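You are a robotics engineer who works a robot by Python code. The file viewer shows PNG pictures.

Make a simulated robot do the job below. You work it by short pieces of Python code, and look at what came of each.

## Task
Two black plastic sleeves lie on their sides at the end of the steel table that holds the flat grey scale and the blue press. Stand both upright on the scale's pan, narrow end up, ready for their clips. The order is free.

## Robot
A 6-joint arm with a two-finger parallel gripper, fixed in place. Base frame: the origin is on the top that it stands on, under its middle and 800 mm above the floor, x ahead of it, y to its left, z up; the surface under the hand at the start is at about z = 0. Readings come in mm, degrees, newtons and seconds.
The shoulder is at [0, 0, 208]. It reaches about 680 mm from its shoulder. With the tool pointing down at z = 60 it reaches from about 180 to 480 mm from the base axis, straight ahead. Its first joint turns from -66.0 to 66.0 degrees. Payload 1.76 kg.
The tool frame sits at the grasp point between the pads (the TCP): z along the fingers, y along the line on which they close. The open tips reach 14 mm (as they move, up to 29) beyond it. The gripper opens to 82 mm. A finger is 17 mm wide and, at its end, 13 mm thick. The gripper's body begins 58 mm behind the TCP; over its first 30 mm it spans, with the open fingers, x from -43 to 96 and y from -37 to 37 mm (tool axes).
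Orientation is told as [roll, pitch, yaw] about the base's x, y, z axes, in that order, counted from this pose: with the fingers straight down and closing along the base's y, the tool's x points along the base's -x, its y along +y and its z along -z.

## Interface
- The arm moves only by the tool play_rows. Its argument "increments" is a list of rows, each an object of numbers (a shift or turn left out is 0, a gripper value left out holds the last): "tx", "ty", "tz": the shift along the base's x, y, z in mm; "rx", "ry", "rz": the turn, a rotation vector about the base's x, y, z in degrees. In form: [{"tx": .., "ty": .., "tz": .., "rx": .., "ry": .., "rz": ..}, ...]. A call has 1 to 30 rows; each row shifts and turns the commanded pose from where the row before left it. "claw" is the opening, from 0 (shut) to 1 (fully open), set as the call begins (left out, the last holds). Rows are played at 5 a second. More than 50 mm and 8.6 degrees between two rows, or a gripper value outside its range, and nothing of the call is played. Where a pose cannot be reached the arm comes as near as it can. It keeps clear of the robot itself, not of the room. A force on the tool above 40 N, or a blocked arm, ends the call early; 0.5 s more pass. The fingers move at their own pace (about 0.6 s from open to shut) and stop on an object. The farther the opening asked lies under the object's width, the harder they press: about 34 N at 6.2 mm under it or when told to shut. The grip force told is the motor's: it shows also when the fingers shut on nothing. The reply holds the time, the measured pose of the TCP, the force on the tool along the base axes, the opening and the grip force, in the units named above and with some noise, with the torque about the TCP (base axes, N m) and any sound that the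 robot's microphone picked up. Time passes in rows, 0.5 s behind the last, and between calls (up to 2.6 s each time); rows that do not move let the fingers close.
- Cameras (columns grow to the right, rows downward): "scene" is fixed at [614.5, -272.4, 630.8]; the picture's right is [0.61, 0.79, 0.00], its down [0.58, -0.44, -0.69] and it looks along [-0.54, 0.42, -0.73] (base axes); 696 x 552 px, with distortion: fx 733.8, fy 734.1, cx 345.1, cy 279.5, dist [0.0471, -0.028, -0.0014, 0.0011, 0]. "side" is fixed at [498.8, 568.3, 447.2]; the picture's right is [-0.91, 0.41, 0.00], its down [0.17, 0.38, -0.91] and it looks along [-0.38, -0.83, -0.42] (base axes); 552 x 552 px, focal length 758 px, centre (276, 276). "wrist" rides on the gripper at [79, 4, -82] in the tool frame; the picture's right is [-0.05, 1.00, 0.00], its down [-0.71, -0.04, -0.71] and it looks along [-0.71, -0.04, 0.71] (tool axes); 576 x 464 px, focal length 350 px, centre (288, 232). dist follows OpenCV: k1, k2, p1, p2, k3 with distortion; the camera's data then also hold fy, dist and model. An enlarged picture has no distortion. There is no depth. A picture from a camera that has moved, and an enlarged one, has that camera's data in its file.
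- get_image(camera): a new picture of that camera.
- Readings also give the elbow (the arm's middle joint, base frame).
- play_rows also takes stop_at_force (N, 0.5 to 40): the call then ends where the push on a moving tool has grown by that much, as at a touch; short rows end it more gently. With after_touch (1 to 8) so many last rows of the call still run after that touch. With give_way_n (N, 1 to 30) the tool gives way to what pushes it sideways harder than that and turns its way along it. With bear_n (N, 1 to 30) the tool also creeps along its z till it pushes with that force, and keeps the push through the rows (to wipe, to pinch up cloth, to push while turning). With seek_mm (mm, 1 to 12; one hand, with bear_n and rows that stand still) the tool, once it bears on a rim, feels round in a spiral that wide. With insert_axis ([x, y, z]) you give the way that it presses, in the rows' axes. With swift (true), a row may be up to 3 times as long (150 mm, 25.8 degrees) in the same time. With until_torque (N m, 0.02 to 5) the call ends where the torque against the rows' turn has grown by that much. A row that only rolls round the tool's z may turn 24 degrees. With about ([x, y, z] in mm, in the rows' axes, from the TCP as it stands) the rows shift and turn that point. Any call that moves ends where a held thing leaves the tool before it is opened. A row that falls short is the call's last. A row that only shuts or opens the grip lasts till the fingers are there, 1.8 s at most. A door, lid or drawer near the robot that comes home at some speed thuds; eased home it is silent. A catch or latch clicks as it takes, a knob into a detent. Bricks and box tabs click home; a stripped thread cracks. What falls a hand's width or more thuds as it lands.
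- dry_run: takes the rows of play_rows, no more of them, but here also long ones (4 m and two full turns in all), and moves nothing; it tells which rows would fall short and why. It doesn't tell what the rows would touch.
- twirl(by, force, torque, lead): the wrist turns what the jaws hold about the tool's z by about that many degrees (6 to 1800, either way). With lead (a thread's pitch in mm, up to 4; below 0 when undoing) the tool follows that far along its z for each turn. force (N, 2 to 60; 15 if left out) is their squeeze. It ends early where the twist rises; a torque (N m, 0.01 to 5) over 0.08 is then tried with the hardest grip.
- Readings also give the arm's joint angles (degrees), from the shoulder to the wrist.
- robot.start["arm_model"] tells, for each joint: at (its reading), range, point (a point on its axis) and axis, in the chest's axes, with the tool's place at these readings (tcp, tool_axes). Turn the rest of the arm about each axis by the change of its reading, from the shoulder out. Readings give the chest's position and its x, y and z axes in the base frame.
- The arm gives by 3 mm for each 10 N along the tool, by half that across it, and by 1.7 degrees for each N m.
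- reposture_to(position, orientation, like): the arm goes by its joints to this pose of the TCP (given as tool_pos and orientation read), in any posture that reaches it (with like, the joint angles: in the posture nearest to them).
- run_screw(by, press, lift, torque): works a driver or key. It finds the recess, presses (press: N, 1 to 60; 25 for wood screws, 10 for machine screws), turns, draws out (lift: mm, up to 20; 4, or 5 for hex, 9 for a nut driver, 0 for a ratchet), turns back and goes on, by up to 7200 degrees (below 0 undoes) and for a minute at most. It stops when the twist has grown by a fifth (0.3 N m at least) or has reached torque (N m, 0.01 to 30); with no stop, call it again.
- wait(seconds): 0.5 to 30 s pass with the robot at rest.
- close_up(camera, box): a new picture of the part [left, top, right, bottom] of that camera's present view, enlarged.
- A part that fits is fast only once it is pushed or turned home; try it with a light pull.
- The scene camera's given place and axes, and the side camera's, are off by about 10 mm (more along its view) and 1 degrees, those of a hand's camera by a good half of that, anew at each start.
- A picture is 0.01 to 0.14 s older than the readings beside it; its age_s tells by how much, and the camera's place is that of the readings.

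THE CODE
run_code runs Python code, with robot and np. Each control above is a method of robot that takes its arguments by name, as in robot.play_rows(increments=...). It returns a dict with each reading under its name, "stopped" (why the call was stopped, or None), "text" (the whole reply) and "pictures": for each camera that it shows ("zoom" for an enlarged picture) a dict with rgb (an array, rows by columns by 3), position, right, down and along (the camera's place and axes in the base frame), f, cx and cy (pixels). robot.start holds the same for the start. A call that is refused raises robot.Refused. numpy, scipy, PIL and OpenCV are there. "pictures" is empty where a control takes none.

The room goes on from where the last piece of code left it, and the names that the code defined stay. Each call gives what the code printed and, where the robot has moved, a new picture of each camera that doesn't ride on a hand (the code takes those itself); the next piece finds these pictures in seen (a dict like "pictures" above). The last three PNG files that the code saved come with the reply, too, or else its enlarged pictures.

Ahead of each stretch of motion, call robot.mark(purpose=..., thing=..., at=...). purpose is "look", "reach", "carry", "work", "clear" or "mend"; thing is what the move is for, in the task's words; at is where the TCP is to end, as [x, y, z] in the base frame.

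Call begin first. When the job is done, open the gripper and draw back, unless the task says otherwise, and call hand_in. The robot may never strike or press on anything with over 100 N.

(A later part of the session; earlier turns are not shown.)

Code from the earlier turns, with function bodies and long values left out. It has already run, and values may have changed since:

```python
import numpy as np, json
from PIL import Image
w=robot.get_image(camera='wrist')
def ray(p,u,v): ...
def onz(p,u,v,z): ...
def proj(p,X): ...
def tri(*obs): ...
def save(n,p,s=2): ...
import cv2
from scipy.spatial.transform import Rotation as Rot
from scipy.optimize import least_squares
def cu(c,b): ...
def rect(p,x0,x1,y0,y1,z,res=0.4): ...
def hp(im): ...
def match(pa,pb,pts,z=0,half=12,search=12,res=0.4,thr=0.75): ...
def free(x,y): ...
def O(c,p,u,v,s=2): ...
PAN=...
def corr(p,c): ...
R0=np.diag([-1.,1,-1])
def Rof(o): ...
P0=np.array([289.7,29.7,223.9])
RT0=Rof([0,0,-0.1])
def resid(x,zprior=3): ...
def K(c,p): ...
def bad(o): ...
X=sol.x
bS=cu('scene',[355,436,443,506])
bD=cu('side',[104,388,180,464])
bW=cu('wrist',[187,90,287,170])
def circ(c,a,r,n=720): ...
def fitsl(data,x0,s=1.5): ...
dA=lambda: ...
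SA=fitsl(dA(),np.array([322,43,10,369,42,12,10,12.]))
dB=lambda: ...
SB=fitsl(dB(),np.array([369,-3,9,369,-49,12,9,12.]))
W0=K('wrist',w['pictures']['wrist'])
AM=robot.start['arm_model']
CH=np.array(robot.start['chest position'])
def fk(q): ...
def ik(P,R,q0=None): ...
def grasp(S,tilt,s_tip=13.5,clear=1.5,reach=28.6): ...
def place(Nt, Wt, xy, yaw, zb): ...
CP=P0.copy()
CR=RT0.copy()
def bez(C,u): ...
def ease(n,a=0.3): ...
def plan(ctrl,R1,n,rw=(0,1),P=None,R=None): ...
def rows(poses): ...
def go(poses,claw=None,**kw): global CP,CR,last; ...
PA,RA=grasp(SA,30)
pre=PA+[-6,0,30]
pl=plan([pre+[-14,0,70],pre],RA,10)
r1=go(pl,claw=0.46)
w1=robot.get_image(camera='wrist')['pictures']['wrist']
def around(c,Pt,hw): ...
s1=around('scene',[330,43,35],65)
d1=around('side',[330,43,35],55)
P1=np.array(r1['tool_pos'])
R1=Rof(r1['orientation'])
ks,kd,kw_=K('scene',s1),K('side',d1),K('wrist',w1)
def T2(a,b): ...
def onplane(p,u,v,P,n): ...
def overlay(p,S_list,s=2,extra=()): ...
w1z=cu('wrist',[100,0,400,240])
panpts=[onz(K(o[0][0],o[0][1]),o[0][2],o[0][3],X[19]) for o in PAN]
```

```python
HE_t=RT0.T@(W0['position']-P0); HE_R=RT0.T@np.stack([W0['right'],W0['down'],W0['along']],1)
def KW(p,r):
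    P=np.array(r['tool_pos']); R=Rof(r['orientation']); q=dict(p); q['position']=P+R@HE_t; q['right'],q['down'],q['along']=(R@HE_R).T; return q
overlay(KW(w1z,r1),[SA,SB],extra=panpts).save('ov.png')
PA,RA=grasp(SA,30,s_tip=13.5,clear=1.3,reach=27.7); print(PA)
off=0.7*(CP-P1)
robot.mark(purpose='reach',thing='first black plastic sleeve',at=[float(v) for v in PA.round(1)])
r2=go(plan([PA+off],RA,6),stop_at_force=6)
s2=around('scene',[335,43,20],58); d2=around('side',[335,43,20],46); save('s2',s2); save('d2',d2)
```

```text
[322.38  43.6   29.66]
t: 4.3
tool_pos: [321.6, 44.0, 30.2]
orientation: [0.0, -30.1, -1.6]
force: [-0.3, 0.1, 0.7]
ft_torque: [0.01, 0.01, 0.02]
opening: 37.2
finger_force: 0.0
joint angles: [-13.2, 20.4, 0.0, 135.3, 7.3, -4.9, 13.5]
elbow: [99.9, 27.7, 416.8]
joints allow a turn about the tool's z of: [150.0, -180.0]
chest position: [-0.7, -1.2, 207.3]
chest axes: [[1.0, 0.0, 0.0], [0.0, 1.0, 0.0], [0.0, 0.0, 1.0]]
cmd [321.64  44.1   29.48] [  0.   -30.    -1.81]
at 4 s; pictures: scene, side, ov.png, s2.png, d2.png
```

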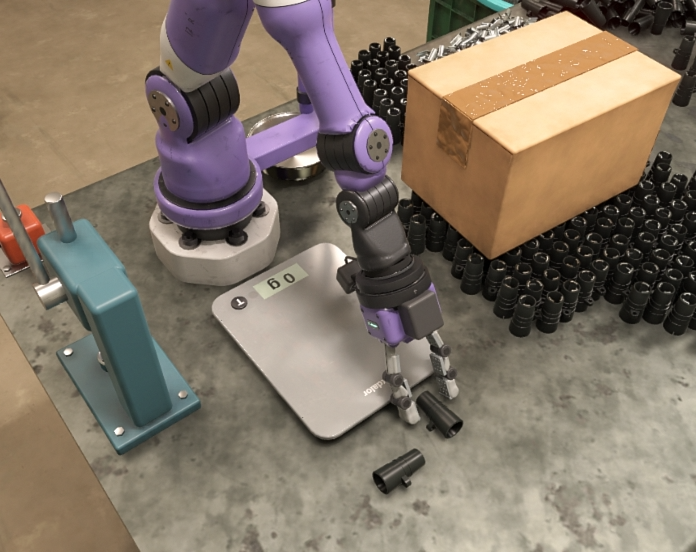

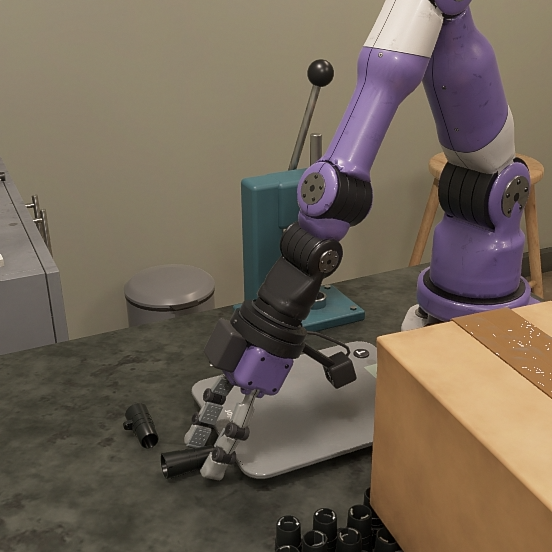

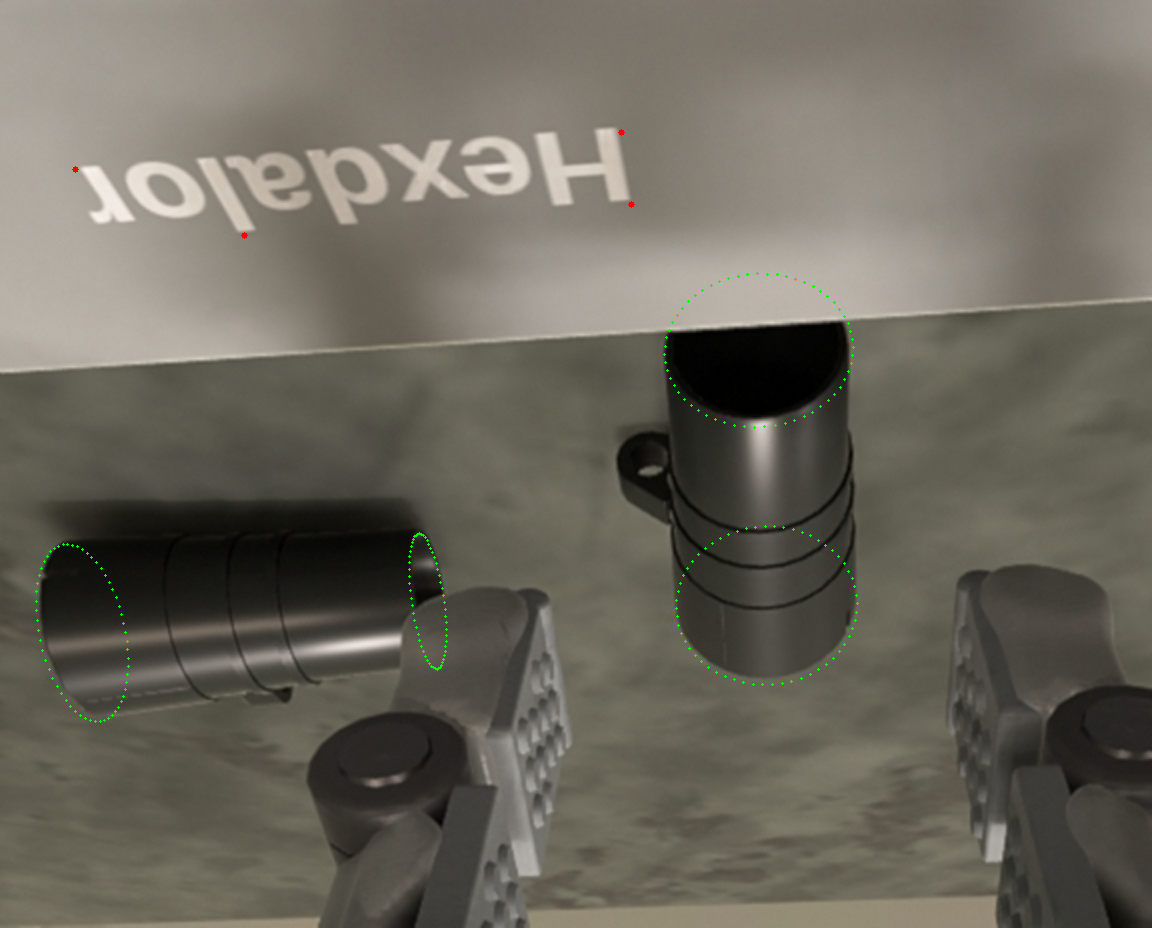

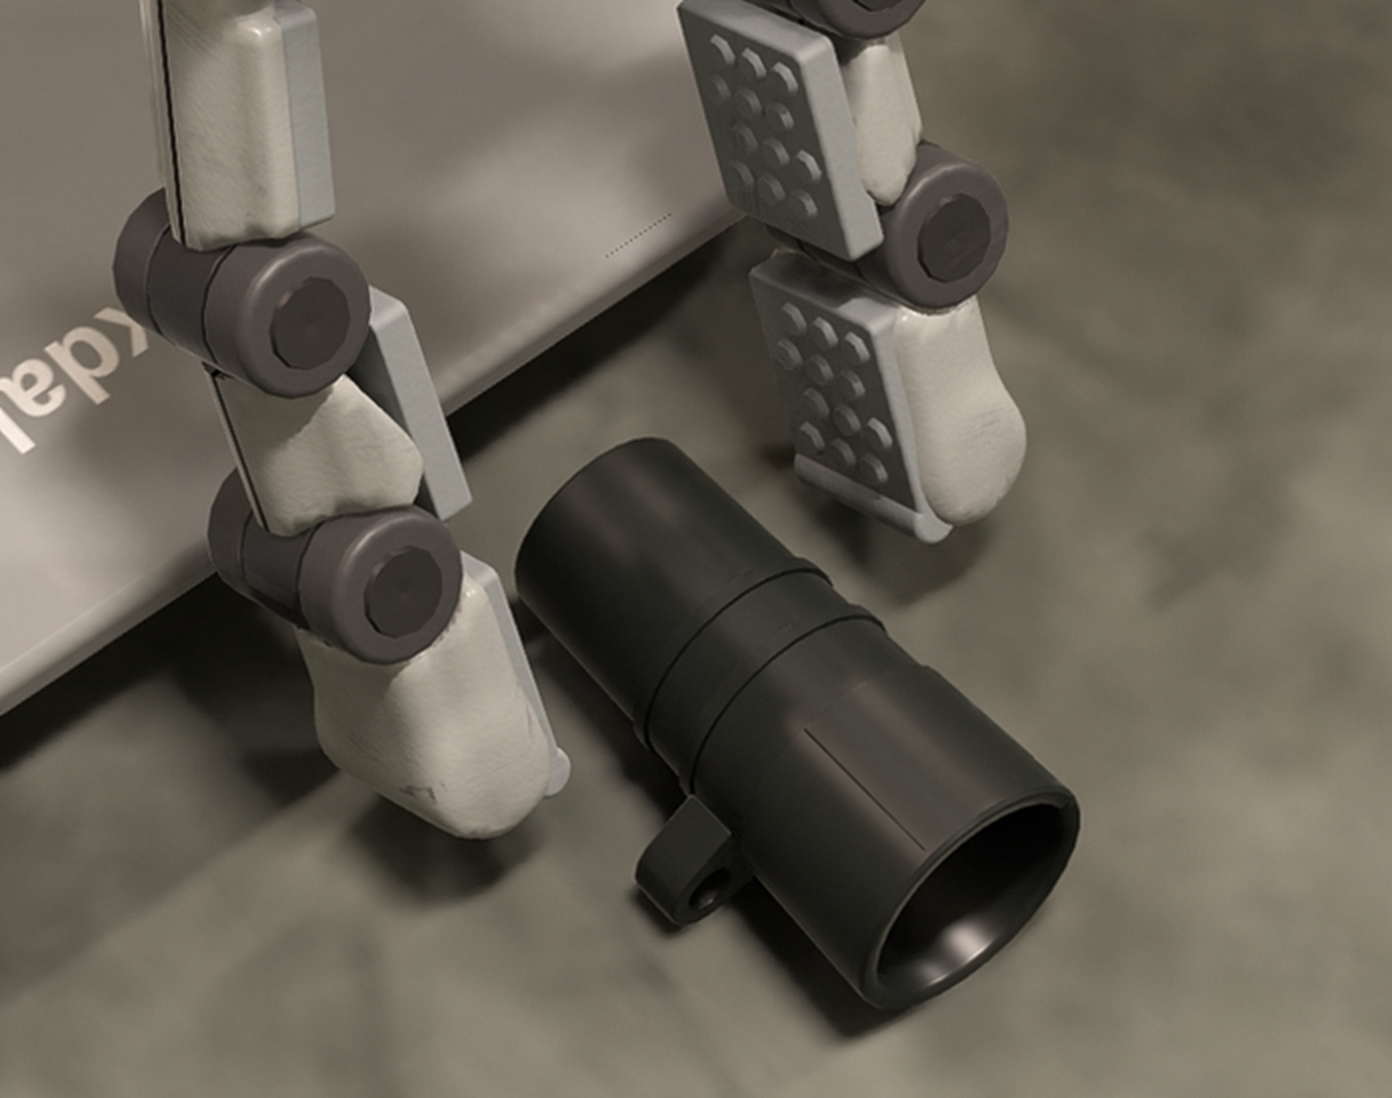

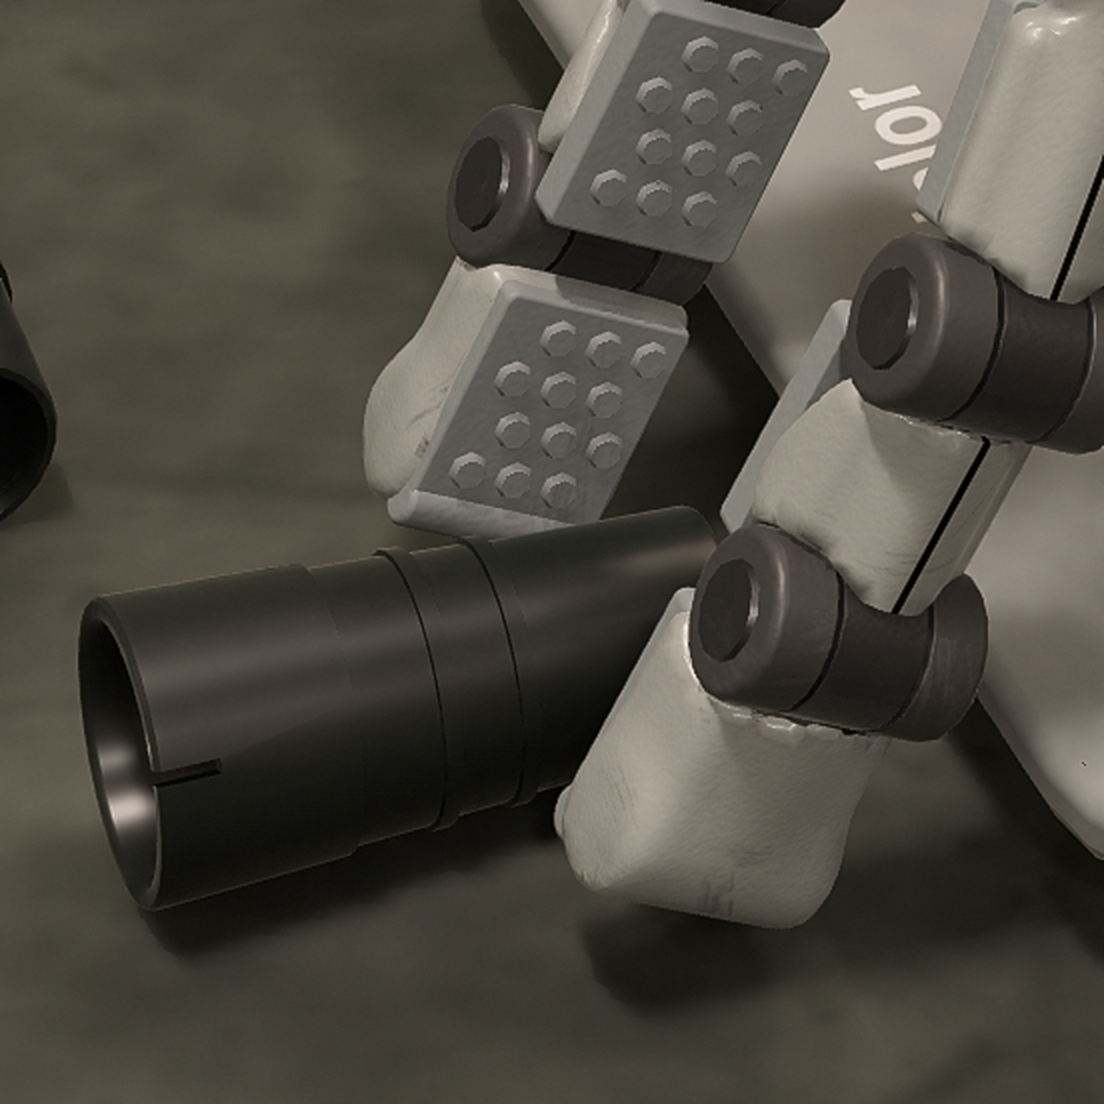

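```python
q=CP+[0.5,-0.2,-0.5]
r3=go([(q,CR)]*4,claw=0.17)
s3=around('scene',[335,43,20],58); d3=around('side',[335,43,20],46); w3=cu('wrist',[220,100,380,228])
overlay(K('scene',s3),[SA],1.5).save('s3.png'); overlay(K('side',d3),[SA],1.5).save('d3.png'); overlay(KW(w3,r3),[SA],1.5).save('w3.png')
```

```text
t: 5.7
tool_pos: [322.3, 43.1, 31.3]
orientation: [0.0, -30.2, -1.6]
force: [-0.1, -0.2, 2.5]
mean force: [0.17, -0.05, 2.57]
ft_torque: [0.0, -0.07, -0.01]
opening: 20.2
finger_force: 28.9
joint angles: [-13.1, 20.5, 0.0, 135.2, 7.3, -5.0, 13.4]
elbow: [101.4, 23.7, 417.7]
joints allow a turn about the tool's z of: [150.0, -180.0]
chest position: [-0.7, -1.2, 207.3]
chest axes: [[1.0, 0.0, 0.0], [0.0, 1.0, 0.0], [0.0, 0.0, 1.0]]
cmd [322.14  43.9   28.98] [  0.   -30.    -1.81]
at 6 s; pictures: scene, side, s3.png, d3.png, w3.png
```

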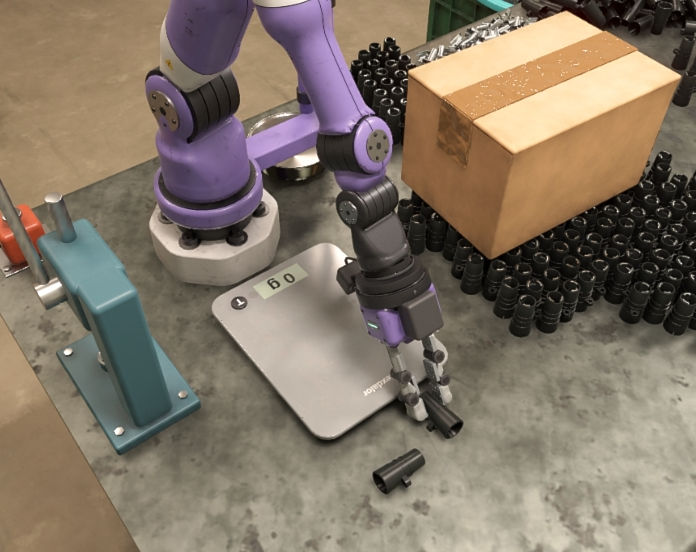

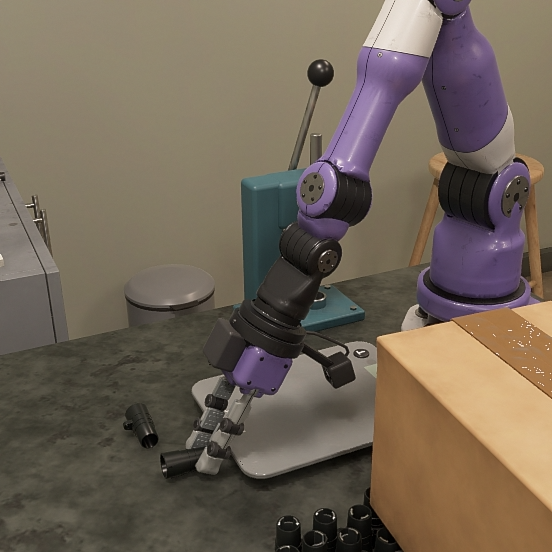

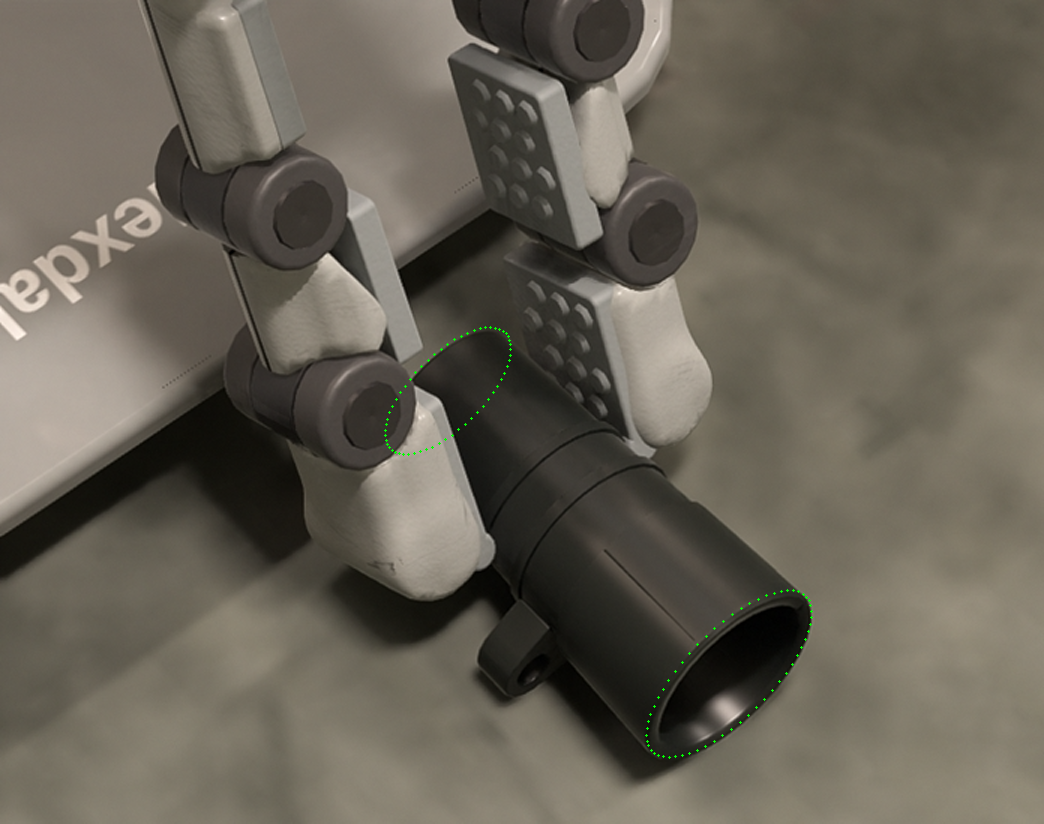

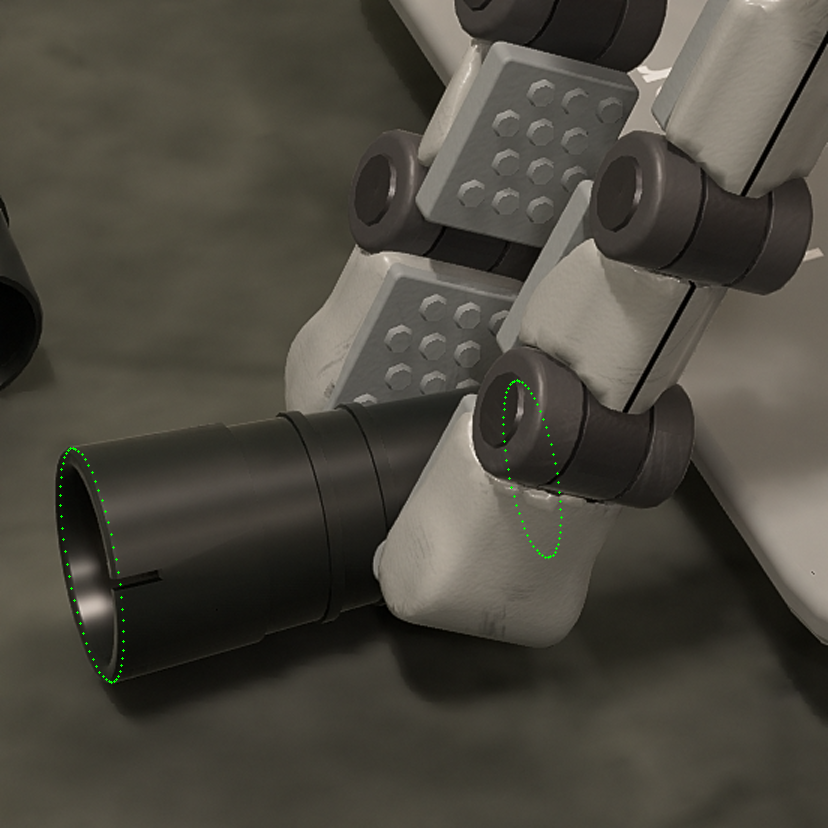

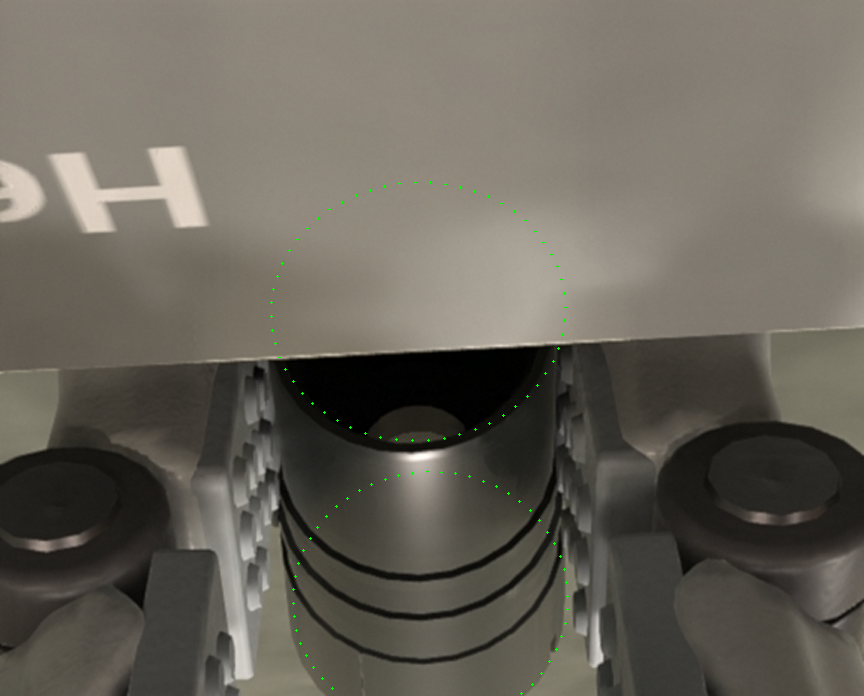

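```python
Pg=np.array([322.2,43.5,30.6]); Rg=Rof([0,-30.15,-1.6])
NtA,WtA=Rg.T@(SA[:3]-Pg),Rg.T@(SA[3:6]-Pg); print(NtA,WtA)
ZP=X[19]
PpA,RpA=place(NtA,WtA,(205,49),10,ZP+0.5); print(PpA,Rot.from_matrix(RpA@R0).as_euler('xyz',degrees=True))
hov=PpA+[0,0,10]
pl=plan([CP+[0,0,85],hov+[12,0,50],hov],RpA,20,rw=(0,0.05,0.8,1))
def check(pl,Nt,Wt,q):
    for (p,r),row in zip(pl,rows(pl)):
        q,e=ik(p,r,q); N=p+r@Nt; W=p+r@Wt; c=np.r_[circ(N,W-N,9,36),circ(W,W-N,11.7,36)]
        print(p.round(0),q,e,'low',c[c[:,2].argmin()].round(0),'rot',round(float(np.linalg.norm([row['rx'],row['ry'],row['rz']])),1))
check(pl,NtA,WtA,r3['joint angles'])
print(robot.dry_run(increments=rows(pl))['text'])
```

```text
[10.44  0.1  19.04] [-31.13  -0.07  39.8 ]
[226.38  52.67  64.73] [ 0.48 63.45 10.43]
[322.  44.  30.] [-13.7  20.4  -0.  134.7   7.7  -4.1  14.1] 0.0 low [323.  44.  -0.] rot 0.1
[322.  44.  35.] [-13.7  19.3  -0.  134.5   7.6  -2.4  13.8] 0.0 low [369.  42.   4.] rot 0.4
[321.  44.  42.] [-13.5  17.5   0.  133.9   7.4   0.7  13.3] 0.0 low [368.  42.  10.] rot 0.9
[320.  44.  51.] [-13.3  15.3  -0.  132.8   7.    5.7  12.4] 0.0 low [366.  43.  18.] rot 1.7
[317.  44.  62.] [-12.9  13.1  -0.  130.6   6.4  12.9  11.3] 0.0 low [361.  43.  27.] rot 3.1
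[312.  45.  74.] [-12.5  11.6   0.  127.    5.6  22.7   9.9] 0.0 low [353.  44.  35.] rot 4.9
[305.  46.  84.] [-12.   11.6   0.  122.1   4.8  34.    8.6] 0.0 low [342.  45.  41.] rot 6.5
[297.  46.  92.] [-11.6  13.3   0.  116.4   4.   45.4   7.4] 0.0 low [328.  46.  45.] rot 7.5
[288.  47.  98.] [-11.3  16.3   0.  110.3   3.2  56.5   6.5] 0.0 low [312.  47.  47.] rot 8.2
[279.  48. 102.] [-11.   20.5   0.  104.2   2.2  67.    5.9] 0.0 low [294.  48.  48.] rot 8.7
[269.  49. 104.] [-10.8  25.4   0.   98.4   0.6  76.7   6. ] 0.0 low [276.  48.  48.] rot 8.9
[260.  50. 104.] [-10.4  30.8   0.   93.1  -3.   85.3   8. ] 0.0 low [258.  48.  48.] rot 8.8
[251.  51. 102.] [ -6.8  38.   -0.   86.8 -32.4  93.2  33.3] 0.45 low [241.  48.  47.] rot 8.5
[242.  52.  98.] [-13.6  42.4  -0.   83.9  18.5  99.6 -13.3] 0.0 low [225.  48.  45.] rot 8.0
[236.  52.  93.] [-12.9  46.9  -0.   81.3  11.1 104.1  -7.6] 0.0 low [212.  49.  42.] rot 6.6
[232.  52.  87.] [-12.8  50.7   0.   79.2   9.  107.2  -6.3] 0.0 low [204.  49.  38.] rot 4.8
[229.  53.  82.] [-12.8  53.5   0.   77.6   8.  109.1  -5.9] 0.0 low [199.  48.  35.] rot 3.2
[227.  53.  78.] [-12.8  55.5  -0.   76.4   7.5 110.2  -5.8] 0.0 low [196.  47.  32.] rot 2.0
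[227.  53.  76.] [-12.8  56.7   0.   75.8   7.3 110.8  -5.7] 0.0 low [194.  49.  30.] rot 1.1
[226.  53.  75.] [-12.8  57.   -0.   75.5   7.2 111.   -5.7] 0.0 low [211.  39.  29.] rot 0.3
would fall short: row 14, 15, 16, 17 (row 14: the arm can't take that pose from this posture; short by 8.0 mm and 8.0 degrees; another posture of the arm reaches the last pose)
at 6 s; pictures: scene, side
```

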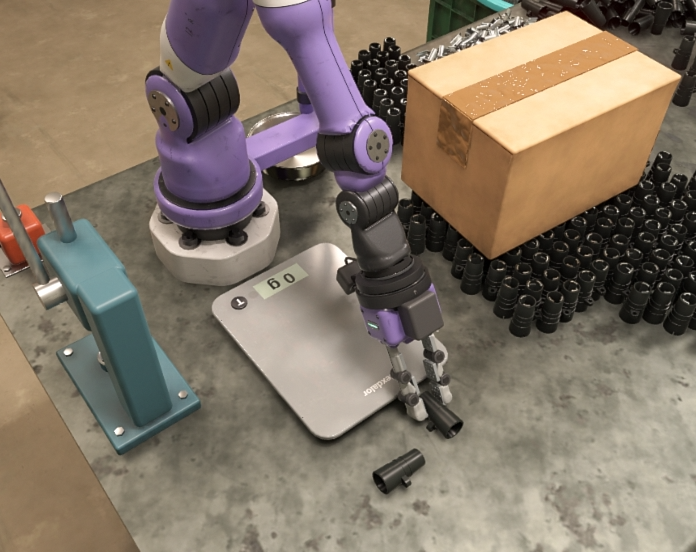

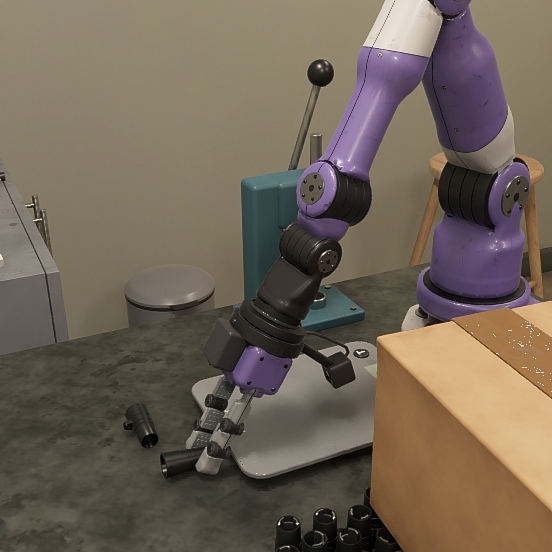

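```python
CH=np.array([0,0,208.])
def azi(p): return np.degrees(np.arctan2(p[1],p[0]))
def Rz(a): return Rot.from_euler('z',a,degrees=True).as_matrix()
def dec(p,R): return Rot.from_matrix(Rz(-azi(p))@R@R0).as_euler('YXZ',degrees=True)
def com(p,e): return Rz(azi(p))@Rot.from_euler('YXZ',e,degrees=True).as_matrix()@R0
def ss(u,a,b):
    t=np.clip((u-a)/(b-a),0,1); return t*t*(3-2*t)
def plan2(ctrl,e1,n,wf,a=0.25,P=None,R=None):
    P=CP if P is None else P; R=CR if R is None else R
    e0=dec(P,R); out=[]
    for u in ease(n,a):
        p=bez([P]+list(ctrl),u); out.append((p,com(p,e0+(np.array(e1)-e0)*np.array(wf(u)))))
    return out
PpA,RpA=place(NtA,WtA,(205,49),azi((205,49)),ZP+0.5); eA=dec(PpA,RpA); print(PpA,eA,dec(CP,CR))
eA[1]=0
hov=PpA+[0,0,10]
pl=plan2([CP+[0,0,85],hov+[12,0,45],hov],eA,19,lambda u:(float(bez((0,0.1,0.75,1),u)),ss(u,0.03,0.55),ss(u,0.03,0.7)))
check(pl,NtA,WtA,r3['joint angles'])
print(robot.dry_run(increments=rows(pl))['text'])
```

```text
[226.12  53.95  64.73] [63.46  0.07  0.2 ] [-29.65  -4.77  -8.31]
[322.  44.  31.] [-13.5  20.4   0.  134.8   7.6  -4.1  13.9] 0.0 low [370.  42.   0.] rot 0.2
[322.  44.  36.] [-13.4  19.   -0.  134.3   7.5  -1.5  13.5] 0.0 low [369.  42.   5.] rot 0.7
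[321.  44.  45.] [-13.2  16.9  -0.  133.3   7.2   3.1  12.7] 0.0 low [367.  42.  12.] rot 1.6
[319.  44.  56.] [-12.8  14.6  -0.  131.3   6.5  10.1  11.3] 0.0 low [363.  43.  21.] rot 2.9
[315.  45.  68.] [-12.1  12.7  -0.  127.9   5.4  19.8   9.1] 0.0 low [356.  44.  30.] rot 4.7
[308.  46.  79.] [-11.3  12.1   0.  123.5   4.1  30.5   6.8] 0.0 low [346.  46.  37.] rot 6.1
[301.  46.  88.] [-10.6  13.    0.  118.4   2.9  41.2   4.8] 0.0 low [333.  48.  41.] rot 7.0
[292.  47.  94.] [-10.2  15.3  -0.  113.    1.7  51.6   3.1] 0.0 low [318.  50.  44.] rot 7.6
[283.  48.  99.] [-10.   18.6  -0.  107.4   0.6  61.6   2. ] 0.0 low [302.  51.  46.] rot 8.0
[274.  49. 102.] [-10.2  22.8   0.  102.    0.   70.9   1.1] 0.0 low [285.  52.  46.] rot 8.2
[264.  50. 103.] [-10.8  27.5   0.   97.    0.   79.5   0.2] 0.0 low [268.  52.  46.] rot 8.3
[255.  51. 102.] [-11.4  32.5  -0.   92.4   0.   87.1  -0.2] 0.0 low [251.  51.  45.] rot 8.2
[247.  52.  99.] [-12.   37.8  -0.   88.3   0.2  93.8  -0.4] 0.0 low [235.  50.  44.] rot 7.9
[239.  53.  94.] [-12.5  43.1  -0.   84.7  -0.1  99.5  -0.1] 0.0 low [220.  49.  41.] rot 7.5
[233.  54.  88.] [-12.9  48.1   0.   81.5  -0.  104.2  -0.2] 0.0 low [209.  48.  38.] rot 6.5
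[229.  54.  83.] [-13.2  52.   -0.   79.1  -0.  107.3  -0.2] 0.0 low [201.  46.  35.] rot 4.6
[227.  54.  79.] [-13.3  54.7   0.   77.4  -0.  109.2  -0.2] 0.0 low [196.  48.  32.] rot 3.0
[226.  54.  76.] [-13.4  56.4   0.   76.3  -0.  110.3  -0.2] 0.0 low [194.  47.  30.] rot 1.6
[226.  54.  75.] [-13.4  56.9   0.   75.9  -0.  110.6  -0.2] 0.0 low [201.  60.  29.] rot 0.5
every row is in reach
at 6 s; pictures: scene, side
```

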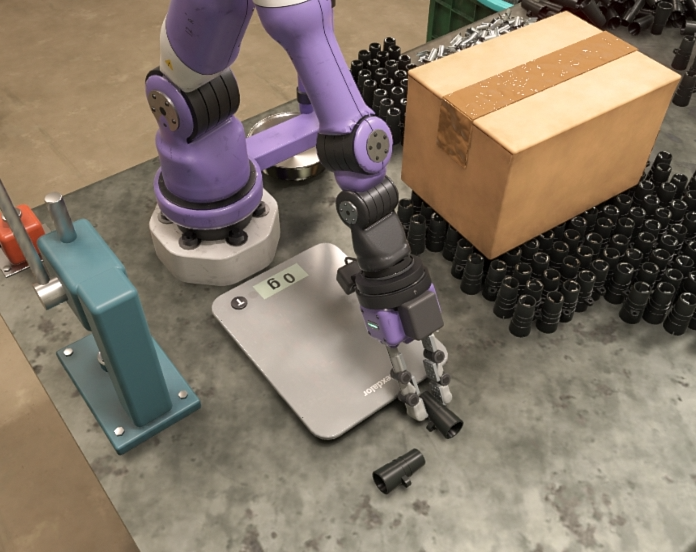

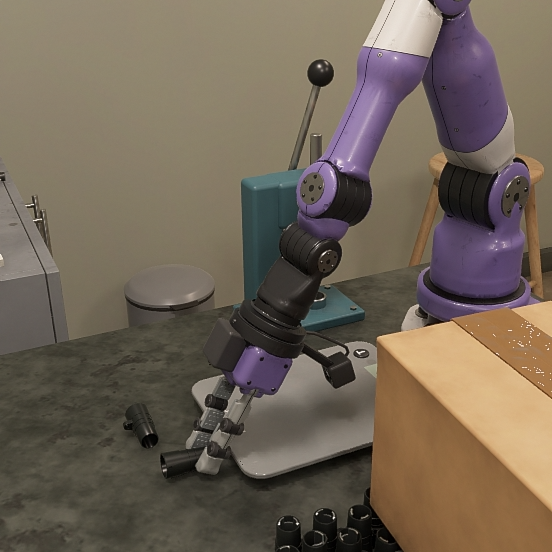

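```python
robot.mark(purpose='carry',thing='first black plastic sleeve',at=[float(v) for v in PpA.round(1)])
r4=go(pl)
def held(r,Nt,Wt):
    P=np.array(r['tool_pos']); R=Rof(r['orientation']); return np.r_[P+R@Nt,P+R@Wt,9,11.63]
S4=held(r4,NtA,WtA); print(S4)
s4=around('scene',[205,49,50],58); d4=around('side',[205,49,50],46); w4=cu('wrist',[220,100,380,228])
overlay(K('scene',s4),[S4],1.5).save('s4.png'); overlay(K('side',d4),[S4],1.5).save('d4.png'); overlay(KW(w4,r4),[S4],1.5).save('w4.png')
```

```text
t: 9.6
tool_pos: [225.5, 52.7, 74.2]
orientation: [0.7, 63.2, 14.1]
force: [0.4, 0.5, -0.8]
ft_torque: [0.02, -0.04, 0.0]
opening: 20.2
finger_force: 29.1
joint angles: [-13.2, 56.5, 0.0, 76.4, -0.3, 110.2, -0.1]
elbow: [202.8, 49.6, 316.5]
joints allow a turn about the tool's z of: [170.0, -170.0]
chest position: [-0.7, -1.2, 207.3]
chest axes: [[1.0, 0.0, 0.0], [0.0, 1.0, 0.0], [0.0, 0.0, 1.0]]
cmd [226.12  53.95  74.73] [ 0.41 63.45 13.87]
[204.37  47.74  74.94 204.56  47.87  28.47   9.    11.63]
at 10 s; pictures: scene, side, s4.png, d4.png, w4.png
```

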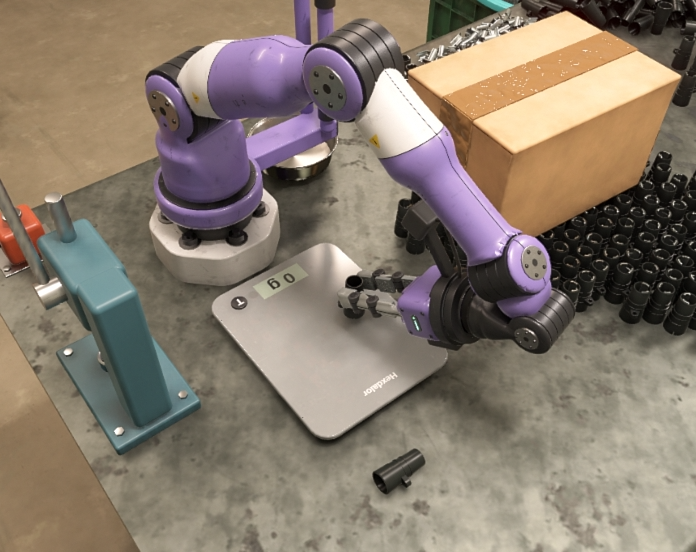

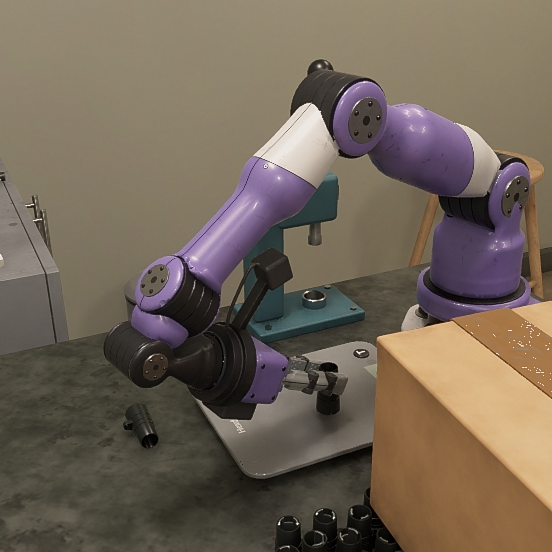

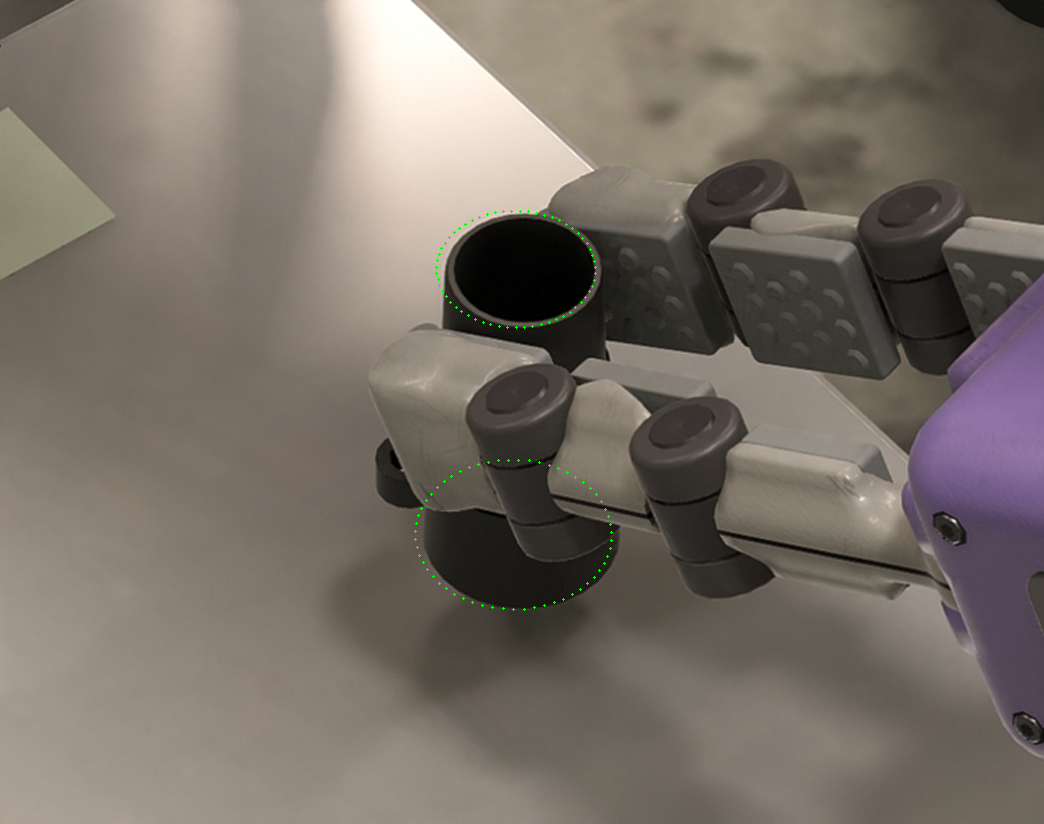

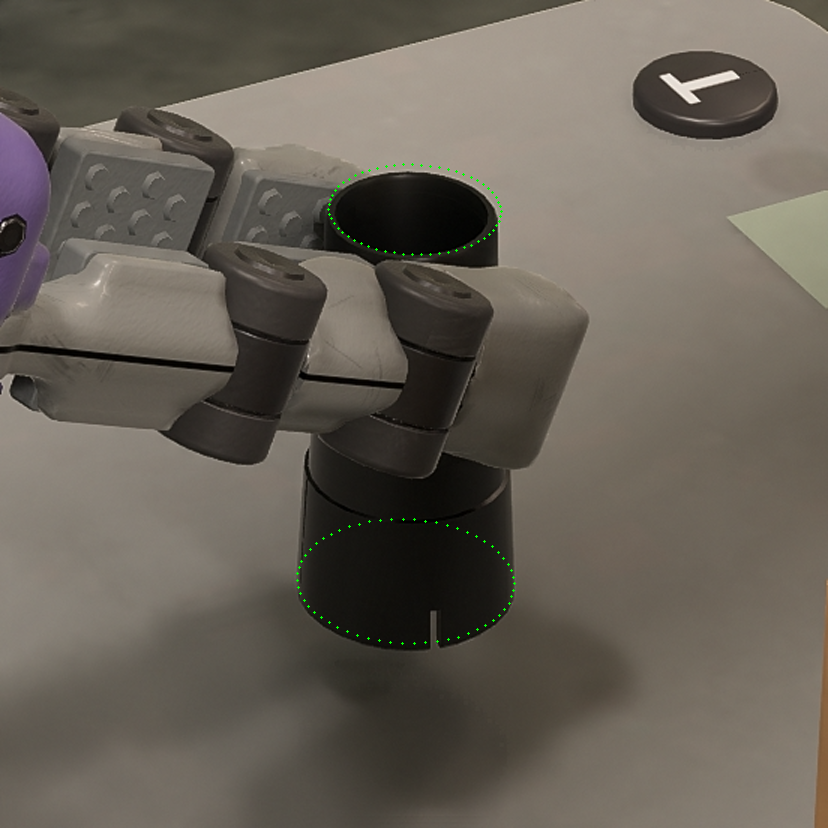

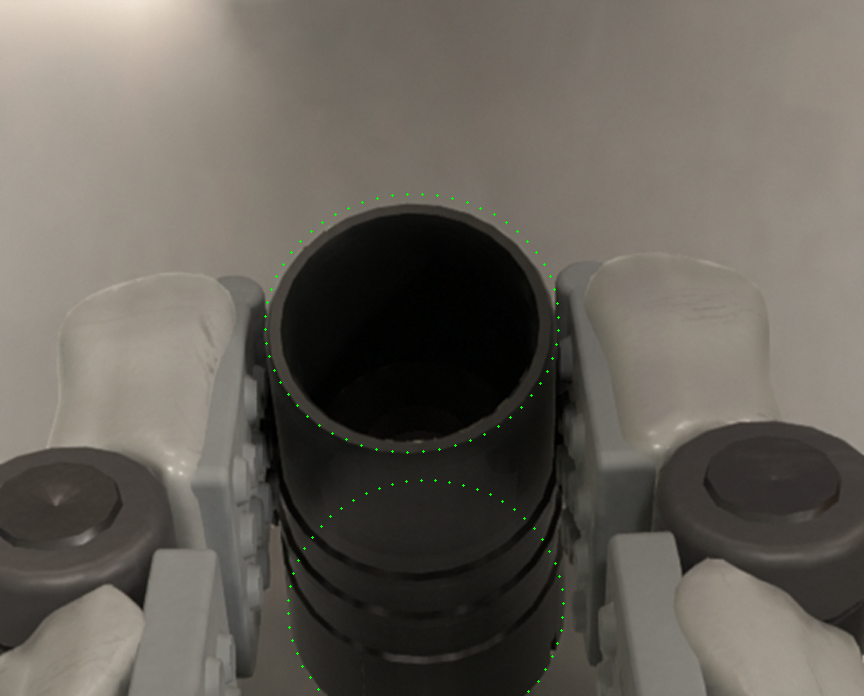

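```python
r5=go([(CP-[0,0,d],CR) for d in np.cumsum([2.5,2.8,2.0,1.3,0.8,0.6,0.5])],stop_at_force=2.5)
s5=cu('scene',[230,250,400,385]); d5=around('side',[205,49,40],46); save('s5',s5,1.5); save('d5',d5,1.5)
```

```text
t: 11.5
tool_pos: [226.8, 53.6, 64.4]
orientation: [0.0, 63.5, 13.4]
force: [-0.6, 0.0, 0.0]
ft_torque: [0.0, 0.01, 0.02]
opening: 20.2
finger_force: 28.9
joint angles: [-13.4, 58.7, 0.0, 75.2, -0.5, 109.6, 0.4]
elbow: [204.1, 48.8, 306.2]
joints allow a turn about the tool's z of: [170.0, -170.0]
chest position: [-0.7, -1.2, 207.3]
chest axes: [[1.0, 0.0, 0.0], [0.0, 1.0, 0.0], [0.0, 0.0, 1.0]]
cmd [226.12  53.95  64.23] [ 0.41 63.45 13.87]
at 12 s; pictures: scene, side, s5.png, d5.png
```

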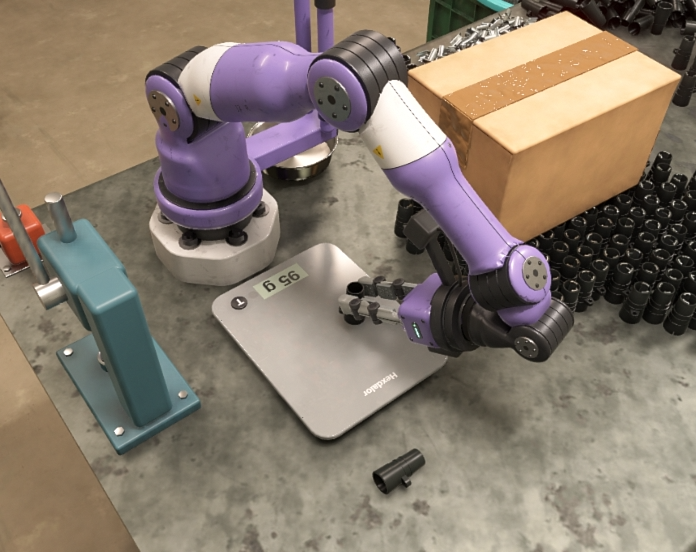

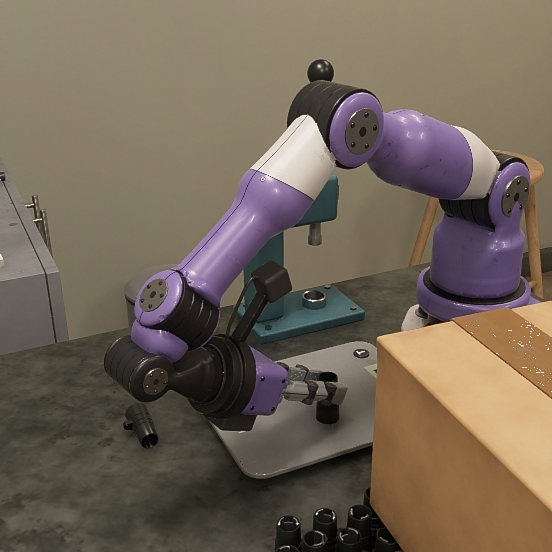

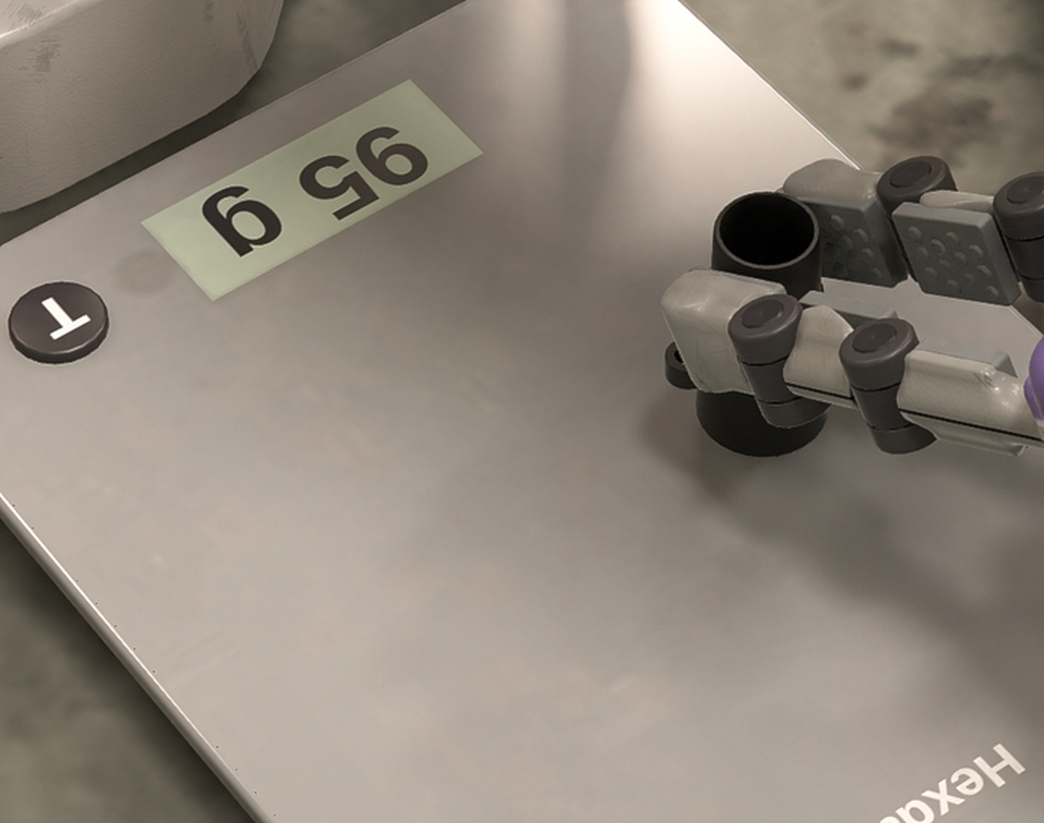

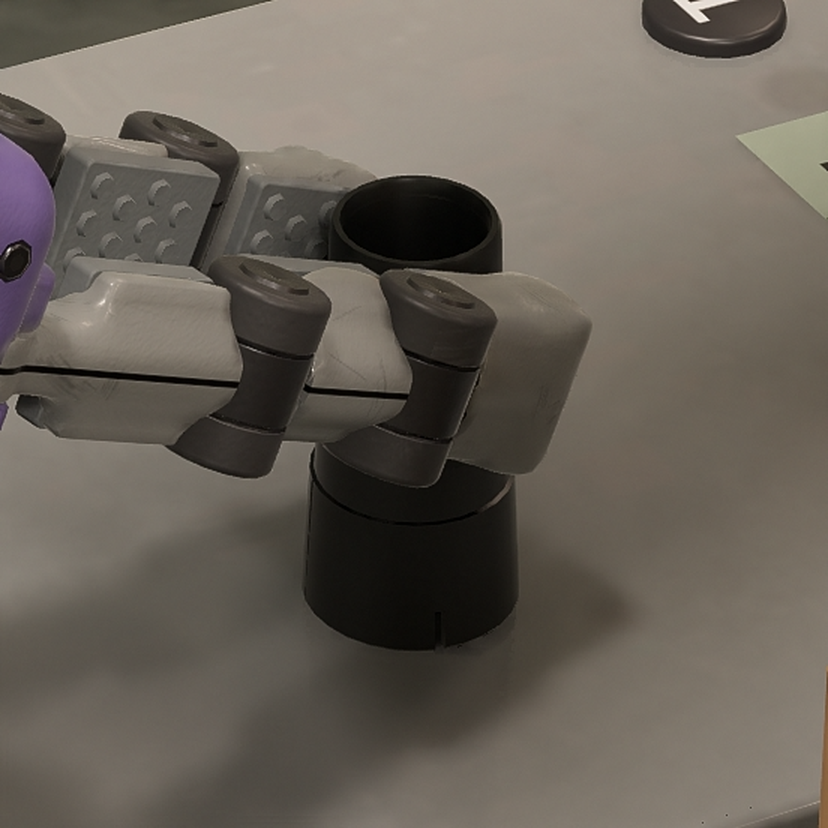

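```python
sp=robot.start['pictures']
print('box corner',tri((K('scene',sp['scene']),513.5,153.5),(K('side',sp['side']),377,337)))
PB,RB=grasp(SB,30,s_tip=13.5,clear=1.5,reach=27.7); preB=PB+[0,5,28]; eB=dec(preB,RB); print(PB,eB)
e5=dec(CP,CR); rad=np.array([np.cos(np.radians(azi(CP))),np.sin(np.radians(azi(CP))),0])
back=CP+rad*42+[0,0,42]
plc=[(CP,CR)]*3+plan2([back],e5+[-27,0,0],6,lambda u:(u,u,u),a=0.3)
def fingerpts(op):
    out=[]
    for sy in (-1,1):
        for x in np.linspace(-9,9,5):
            for z in np.arange(-58,28.1,3):
                for y in (0,6,13): out.append((x,sy*(op/2+y),z))
    for x in (-43,0,25):
        for y in (-37,0,37): out.append((x,y,-58))
    for y in (-10,18): out+= [(88,y,-72),(104,y,-89)]
    return np.array(out)
def clr(pl,q,op,xy):
    F=fingerpts(op); Pp,Rp=pl[0]
    for p,r in pl:
        q,e=ik(p,r,q); Wd=p+F@r.T
        dr=np.hypot(Wd[:,0]-xy[0],Wd[:,1]-xy[1])-10.5; dz=Wd[:,2]-66
        d=np.where(dz>0,np.hypot(np.maximum(dr,0),dz),dr)
        print(p.round(0),q,e,'sleeve gap',d.min().round(1),'lowest',Wd[Wd[:,2].argmin()].round(0),'ymax',Wd[:,1].max().round(0),'rot',np.degrees(Rot.from_matrix(r@Rp.T).magnitude()).round(1)); Pp,Rp=p,r
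    return q
q=clr(plc,r5['joint angles'],37,(205,49))
plb=plan2([back+[55,0,15],preB+[0,10,50],preB],eB,17,lambda u:(1-(1-u)**1.6,ss(u,0.15,1),u),P=plc[-1][0],R=plc[-1][1])
q=clr(plb,q,37,(205,49))
print(robot.dry_run(increments=rows(plc+plb+[(PB,RB)]))['text'])
```

```text
box corner (array([253.4, 200. , 195.5]), [0.4, 0.4])
[369.43  -2.07  29.86] [  0.63 -29.99 -91.25]
[226.  54.  64.] [-13.4  58.7  -0.   75.3  -0.  109.4  -0.2] 0.0 sleeve gap 7.9 lowest [215.  19.  44.] ymax 107.0 rot 0.0
[226.  54.  64.] [-13.4  58.7   0.   75.3  -0.  109.4  -0.2] 0.0 sleeve gap 7.9 lowest [215.  19.  44.] ymax 107.0 rot 0.0
[226.  54.  64.] [-13.4  58.7   0.   75.3  -0.  109.4  -0.2] 0.0 sleeve gap 7.9 lowest [215.  19.  44.] ymax 107.0 rot 0.0
[229.  55.  67.] [-13.4  57.3  -0.   75.8  -0.  108.6  -0.2] 0.0 sleeve gap 7.9 lowest [218.  20.  47.] ymax 107.0 rot 1.8
[237.  57.  75.] [-13.4  53.2  -0.   77.2  -0.  105.9  -0.2] 0.0 sleeve gap 9.2 lowest [228.  22.  53.] ymax 109.0 rot 5.3
[247.  59.  85.] [-13.4  48.5  -0.   78.9  -0.  102.6  -0.2] 0.0 sleeve gap 17.3 lowest [240.  25.  62.] ymax 112.0 rot 6.4
[256.  61.  95.] [-13.4  43.9   0.   80.6  -0.1  99.1  -0.1] 0.0 sleeve gap 28.5 lowest [253.  28.  70.] ymax 114.0 rot 6.4
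[264.  63. 103.] [-13.4  40.2   0.   82.   -0.2  96.1  -0.1] 0.0 sleeve gap 38.8 lowest [263.  30.  77.] ymax 115.0 rot 5.3
[267.  64. 106.] [-13.4  39.    0.   82.5  -0.4  95.    0.2] 0.0 sleeve gap 42.3 lowest [266.  31.  80.] ymax 116.0 rot 1.8
[268.  64. 107.] [-13.2  38.8  -0.   82.4  -0.7  94.8   1.3] 0.0 sleeve gap 43.7 lowest [254.  92.  80.] ymax 115.0 rot 0.0
[273.  63. 108.] [-13.2  38.3   0.   82.1   0.6  93.9   2.7] 0.0 sleeve gap 47.6 lowest [260.  92.  80.] ymax 113.0 rot 3.2
[280.  63. 109.] [-12.6  37.6   0.   81.7   0.1  92.4   7.3] 0.0 sleeve gap 54.0 lowest [271.  91.  80.] ymax 109.0 rot 5.3
[291.  61. 111.] [-11.8  36.7  -0.   81.4   0.1  90.2  13.2] 0.0 sleeve gap 62.5 lowest [287.  89.  81.] ymax 104.0 rot 7.5
[303.  57. 112.] [-11.7  35.8  -0.   81.2   5.3  87.4  16.1] 0.0 sleeve gap 72.6 lowest [305.  84.  80.] ymax 103.0 rot 9.1
[314.  52. 112.] [-12.7  35.4  -0.   81.   14.6  84.2  16.1] 0.0 sleeve gap 82.4 lowest [322.  76.  79.] ymax 112.0 rot 9.3
[325.  47. 111.] [-14.   35.5   0.   80.7  23.9  80.7  16.8] 0.0 sleeve gap 90.9 lowest [338.  67.  76.] ymax 121.0 rot 9.6
[334.  40. 108.] [-15.5  36.1  -0.   80.3  31.9  76.8  19.2] 0.0 sleeve gap 98.3 lowest [353.  56.  74.] ymax 130.0 rot 9.9
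[343.  34. 104.] [-17.   37.   -0.   80.1  38.4  72.6  23.4] 0.0 sleeve gap 105.1 lowest [353.  56.  70.] ymax 137.0 rot 10.0
[351.  27. 100.] [-18.4  38.4   0.   79.9  43.6  68.4  29.1] 0.0 sleeve gap 111.4 lowest [366.  45.  65.] ymax 143.0 rot 10.1
[357.  21.  94.] [-19.6  40.   -0.   79.9  47.5  64.2  36.1] 0.0 sleeve gap 117.1 lowest [377.  33.  59.] ymax 146.0 rot 9.9
[363.  15.  86.] [-20.5  41.9  -0.   79.9  50.2  60.5  44.1] 0.0 sleeve gap 121.7 lowest [387.  22.  53.] ymax 146.0 rot 9.6
[366.  10.  78.] [-21.1  43.7   0.   80.1  51.6  57.2  52.8] 0.0 sleeve gap 124.1 lowest [394.  12.  46.] ymax 144.0 rot 9.1
[368.   6.  70.] [-21.3  45.1  -0.   80.5  51.7  55.   60.5] 0.0 sleeve gap 122.2 lowest [398.   5.  40.] ymax 142.0 rot 7.1
[369.   4.  63.] [-21.3  45.9  -0.   81.   51.1  53.7  66.3] 0.0 sleeve gap 121.5 lowest [400.   0.  35.] ymax 139.0 rot 4.8
[369.   3.  59.] [-21.1  46.4   0.   81.3  50.5  53.   69.8] 0.0 sleeve gap 121.3 lowest [401.  -2.  32.] ymax 138.0 rot 2.7
[369.   3.  58.] [-21.1  46.5  -0.   81.4  50.3  52.8  70.9] 0.0 sleeve gap 121.2 lowest [351.  -2.  31.] ymax 138.0 rot 0.9
every row is in reach
at 12 s; pictures: scene, side
```

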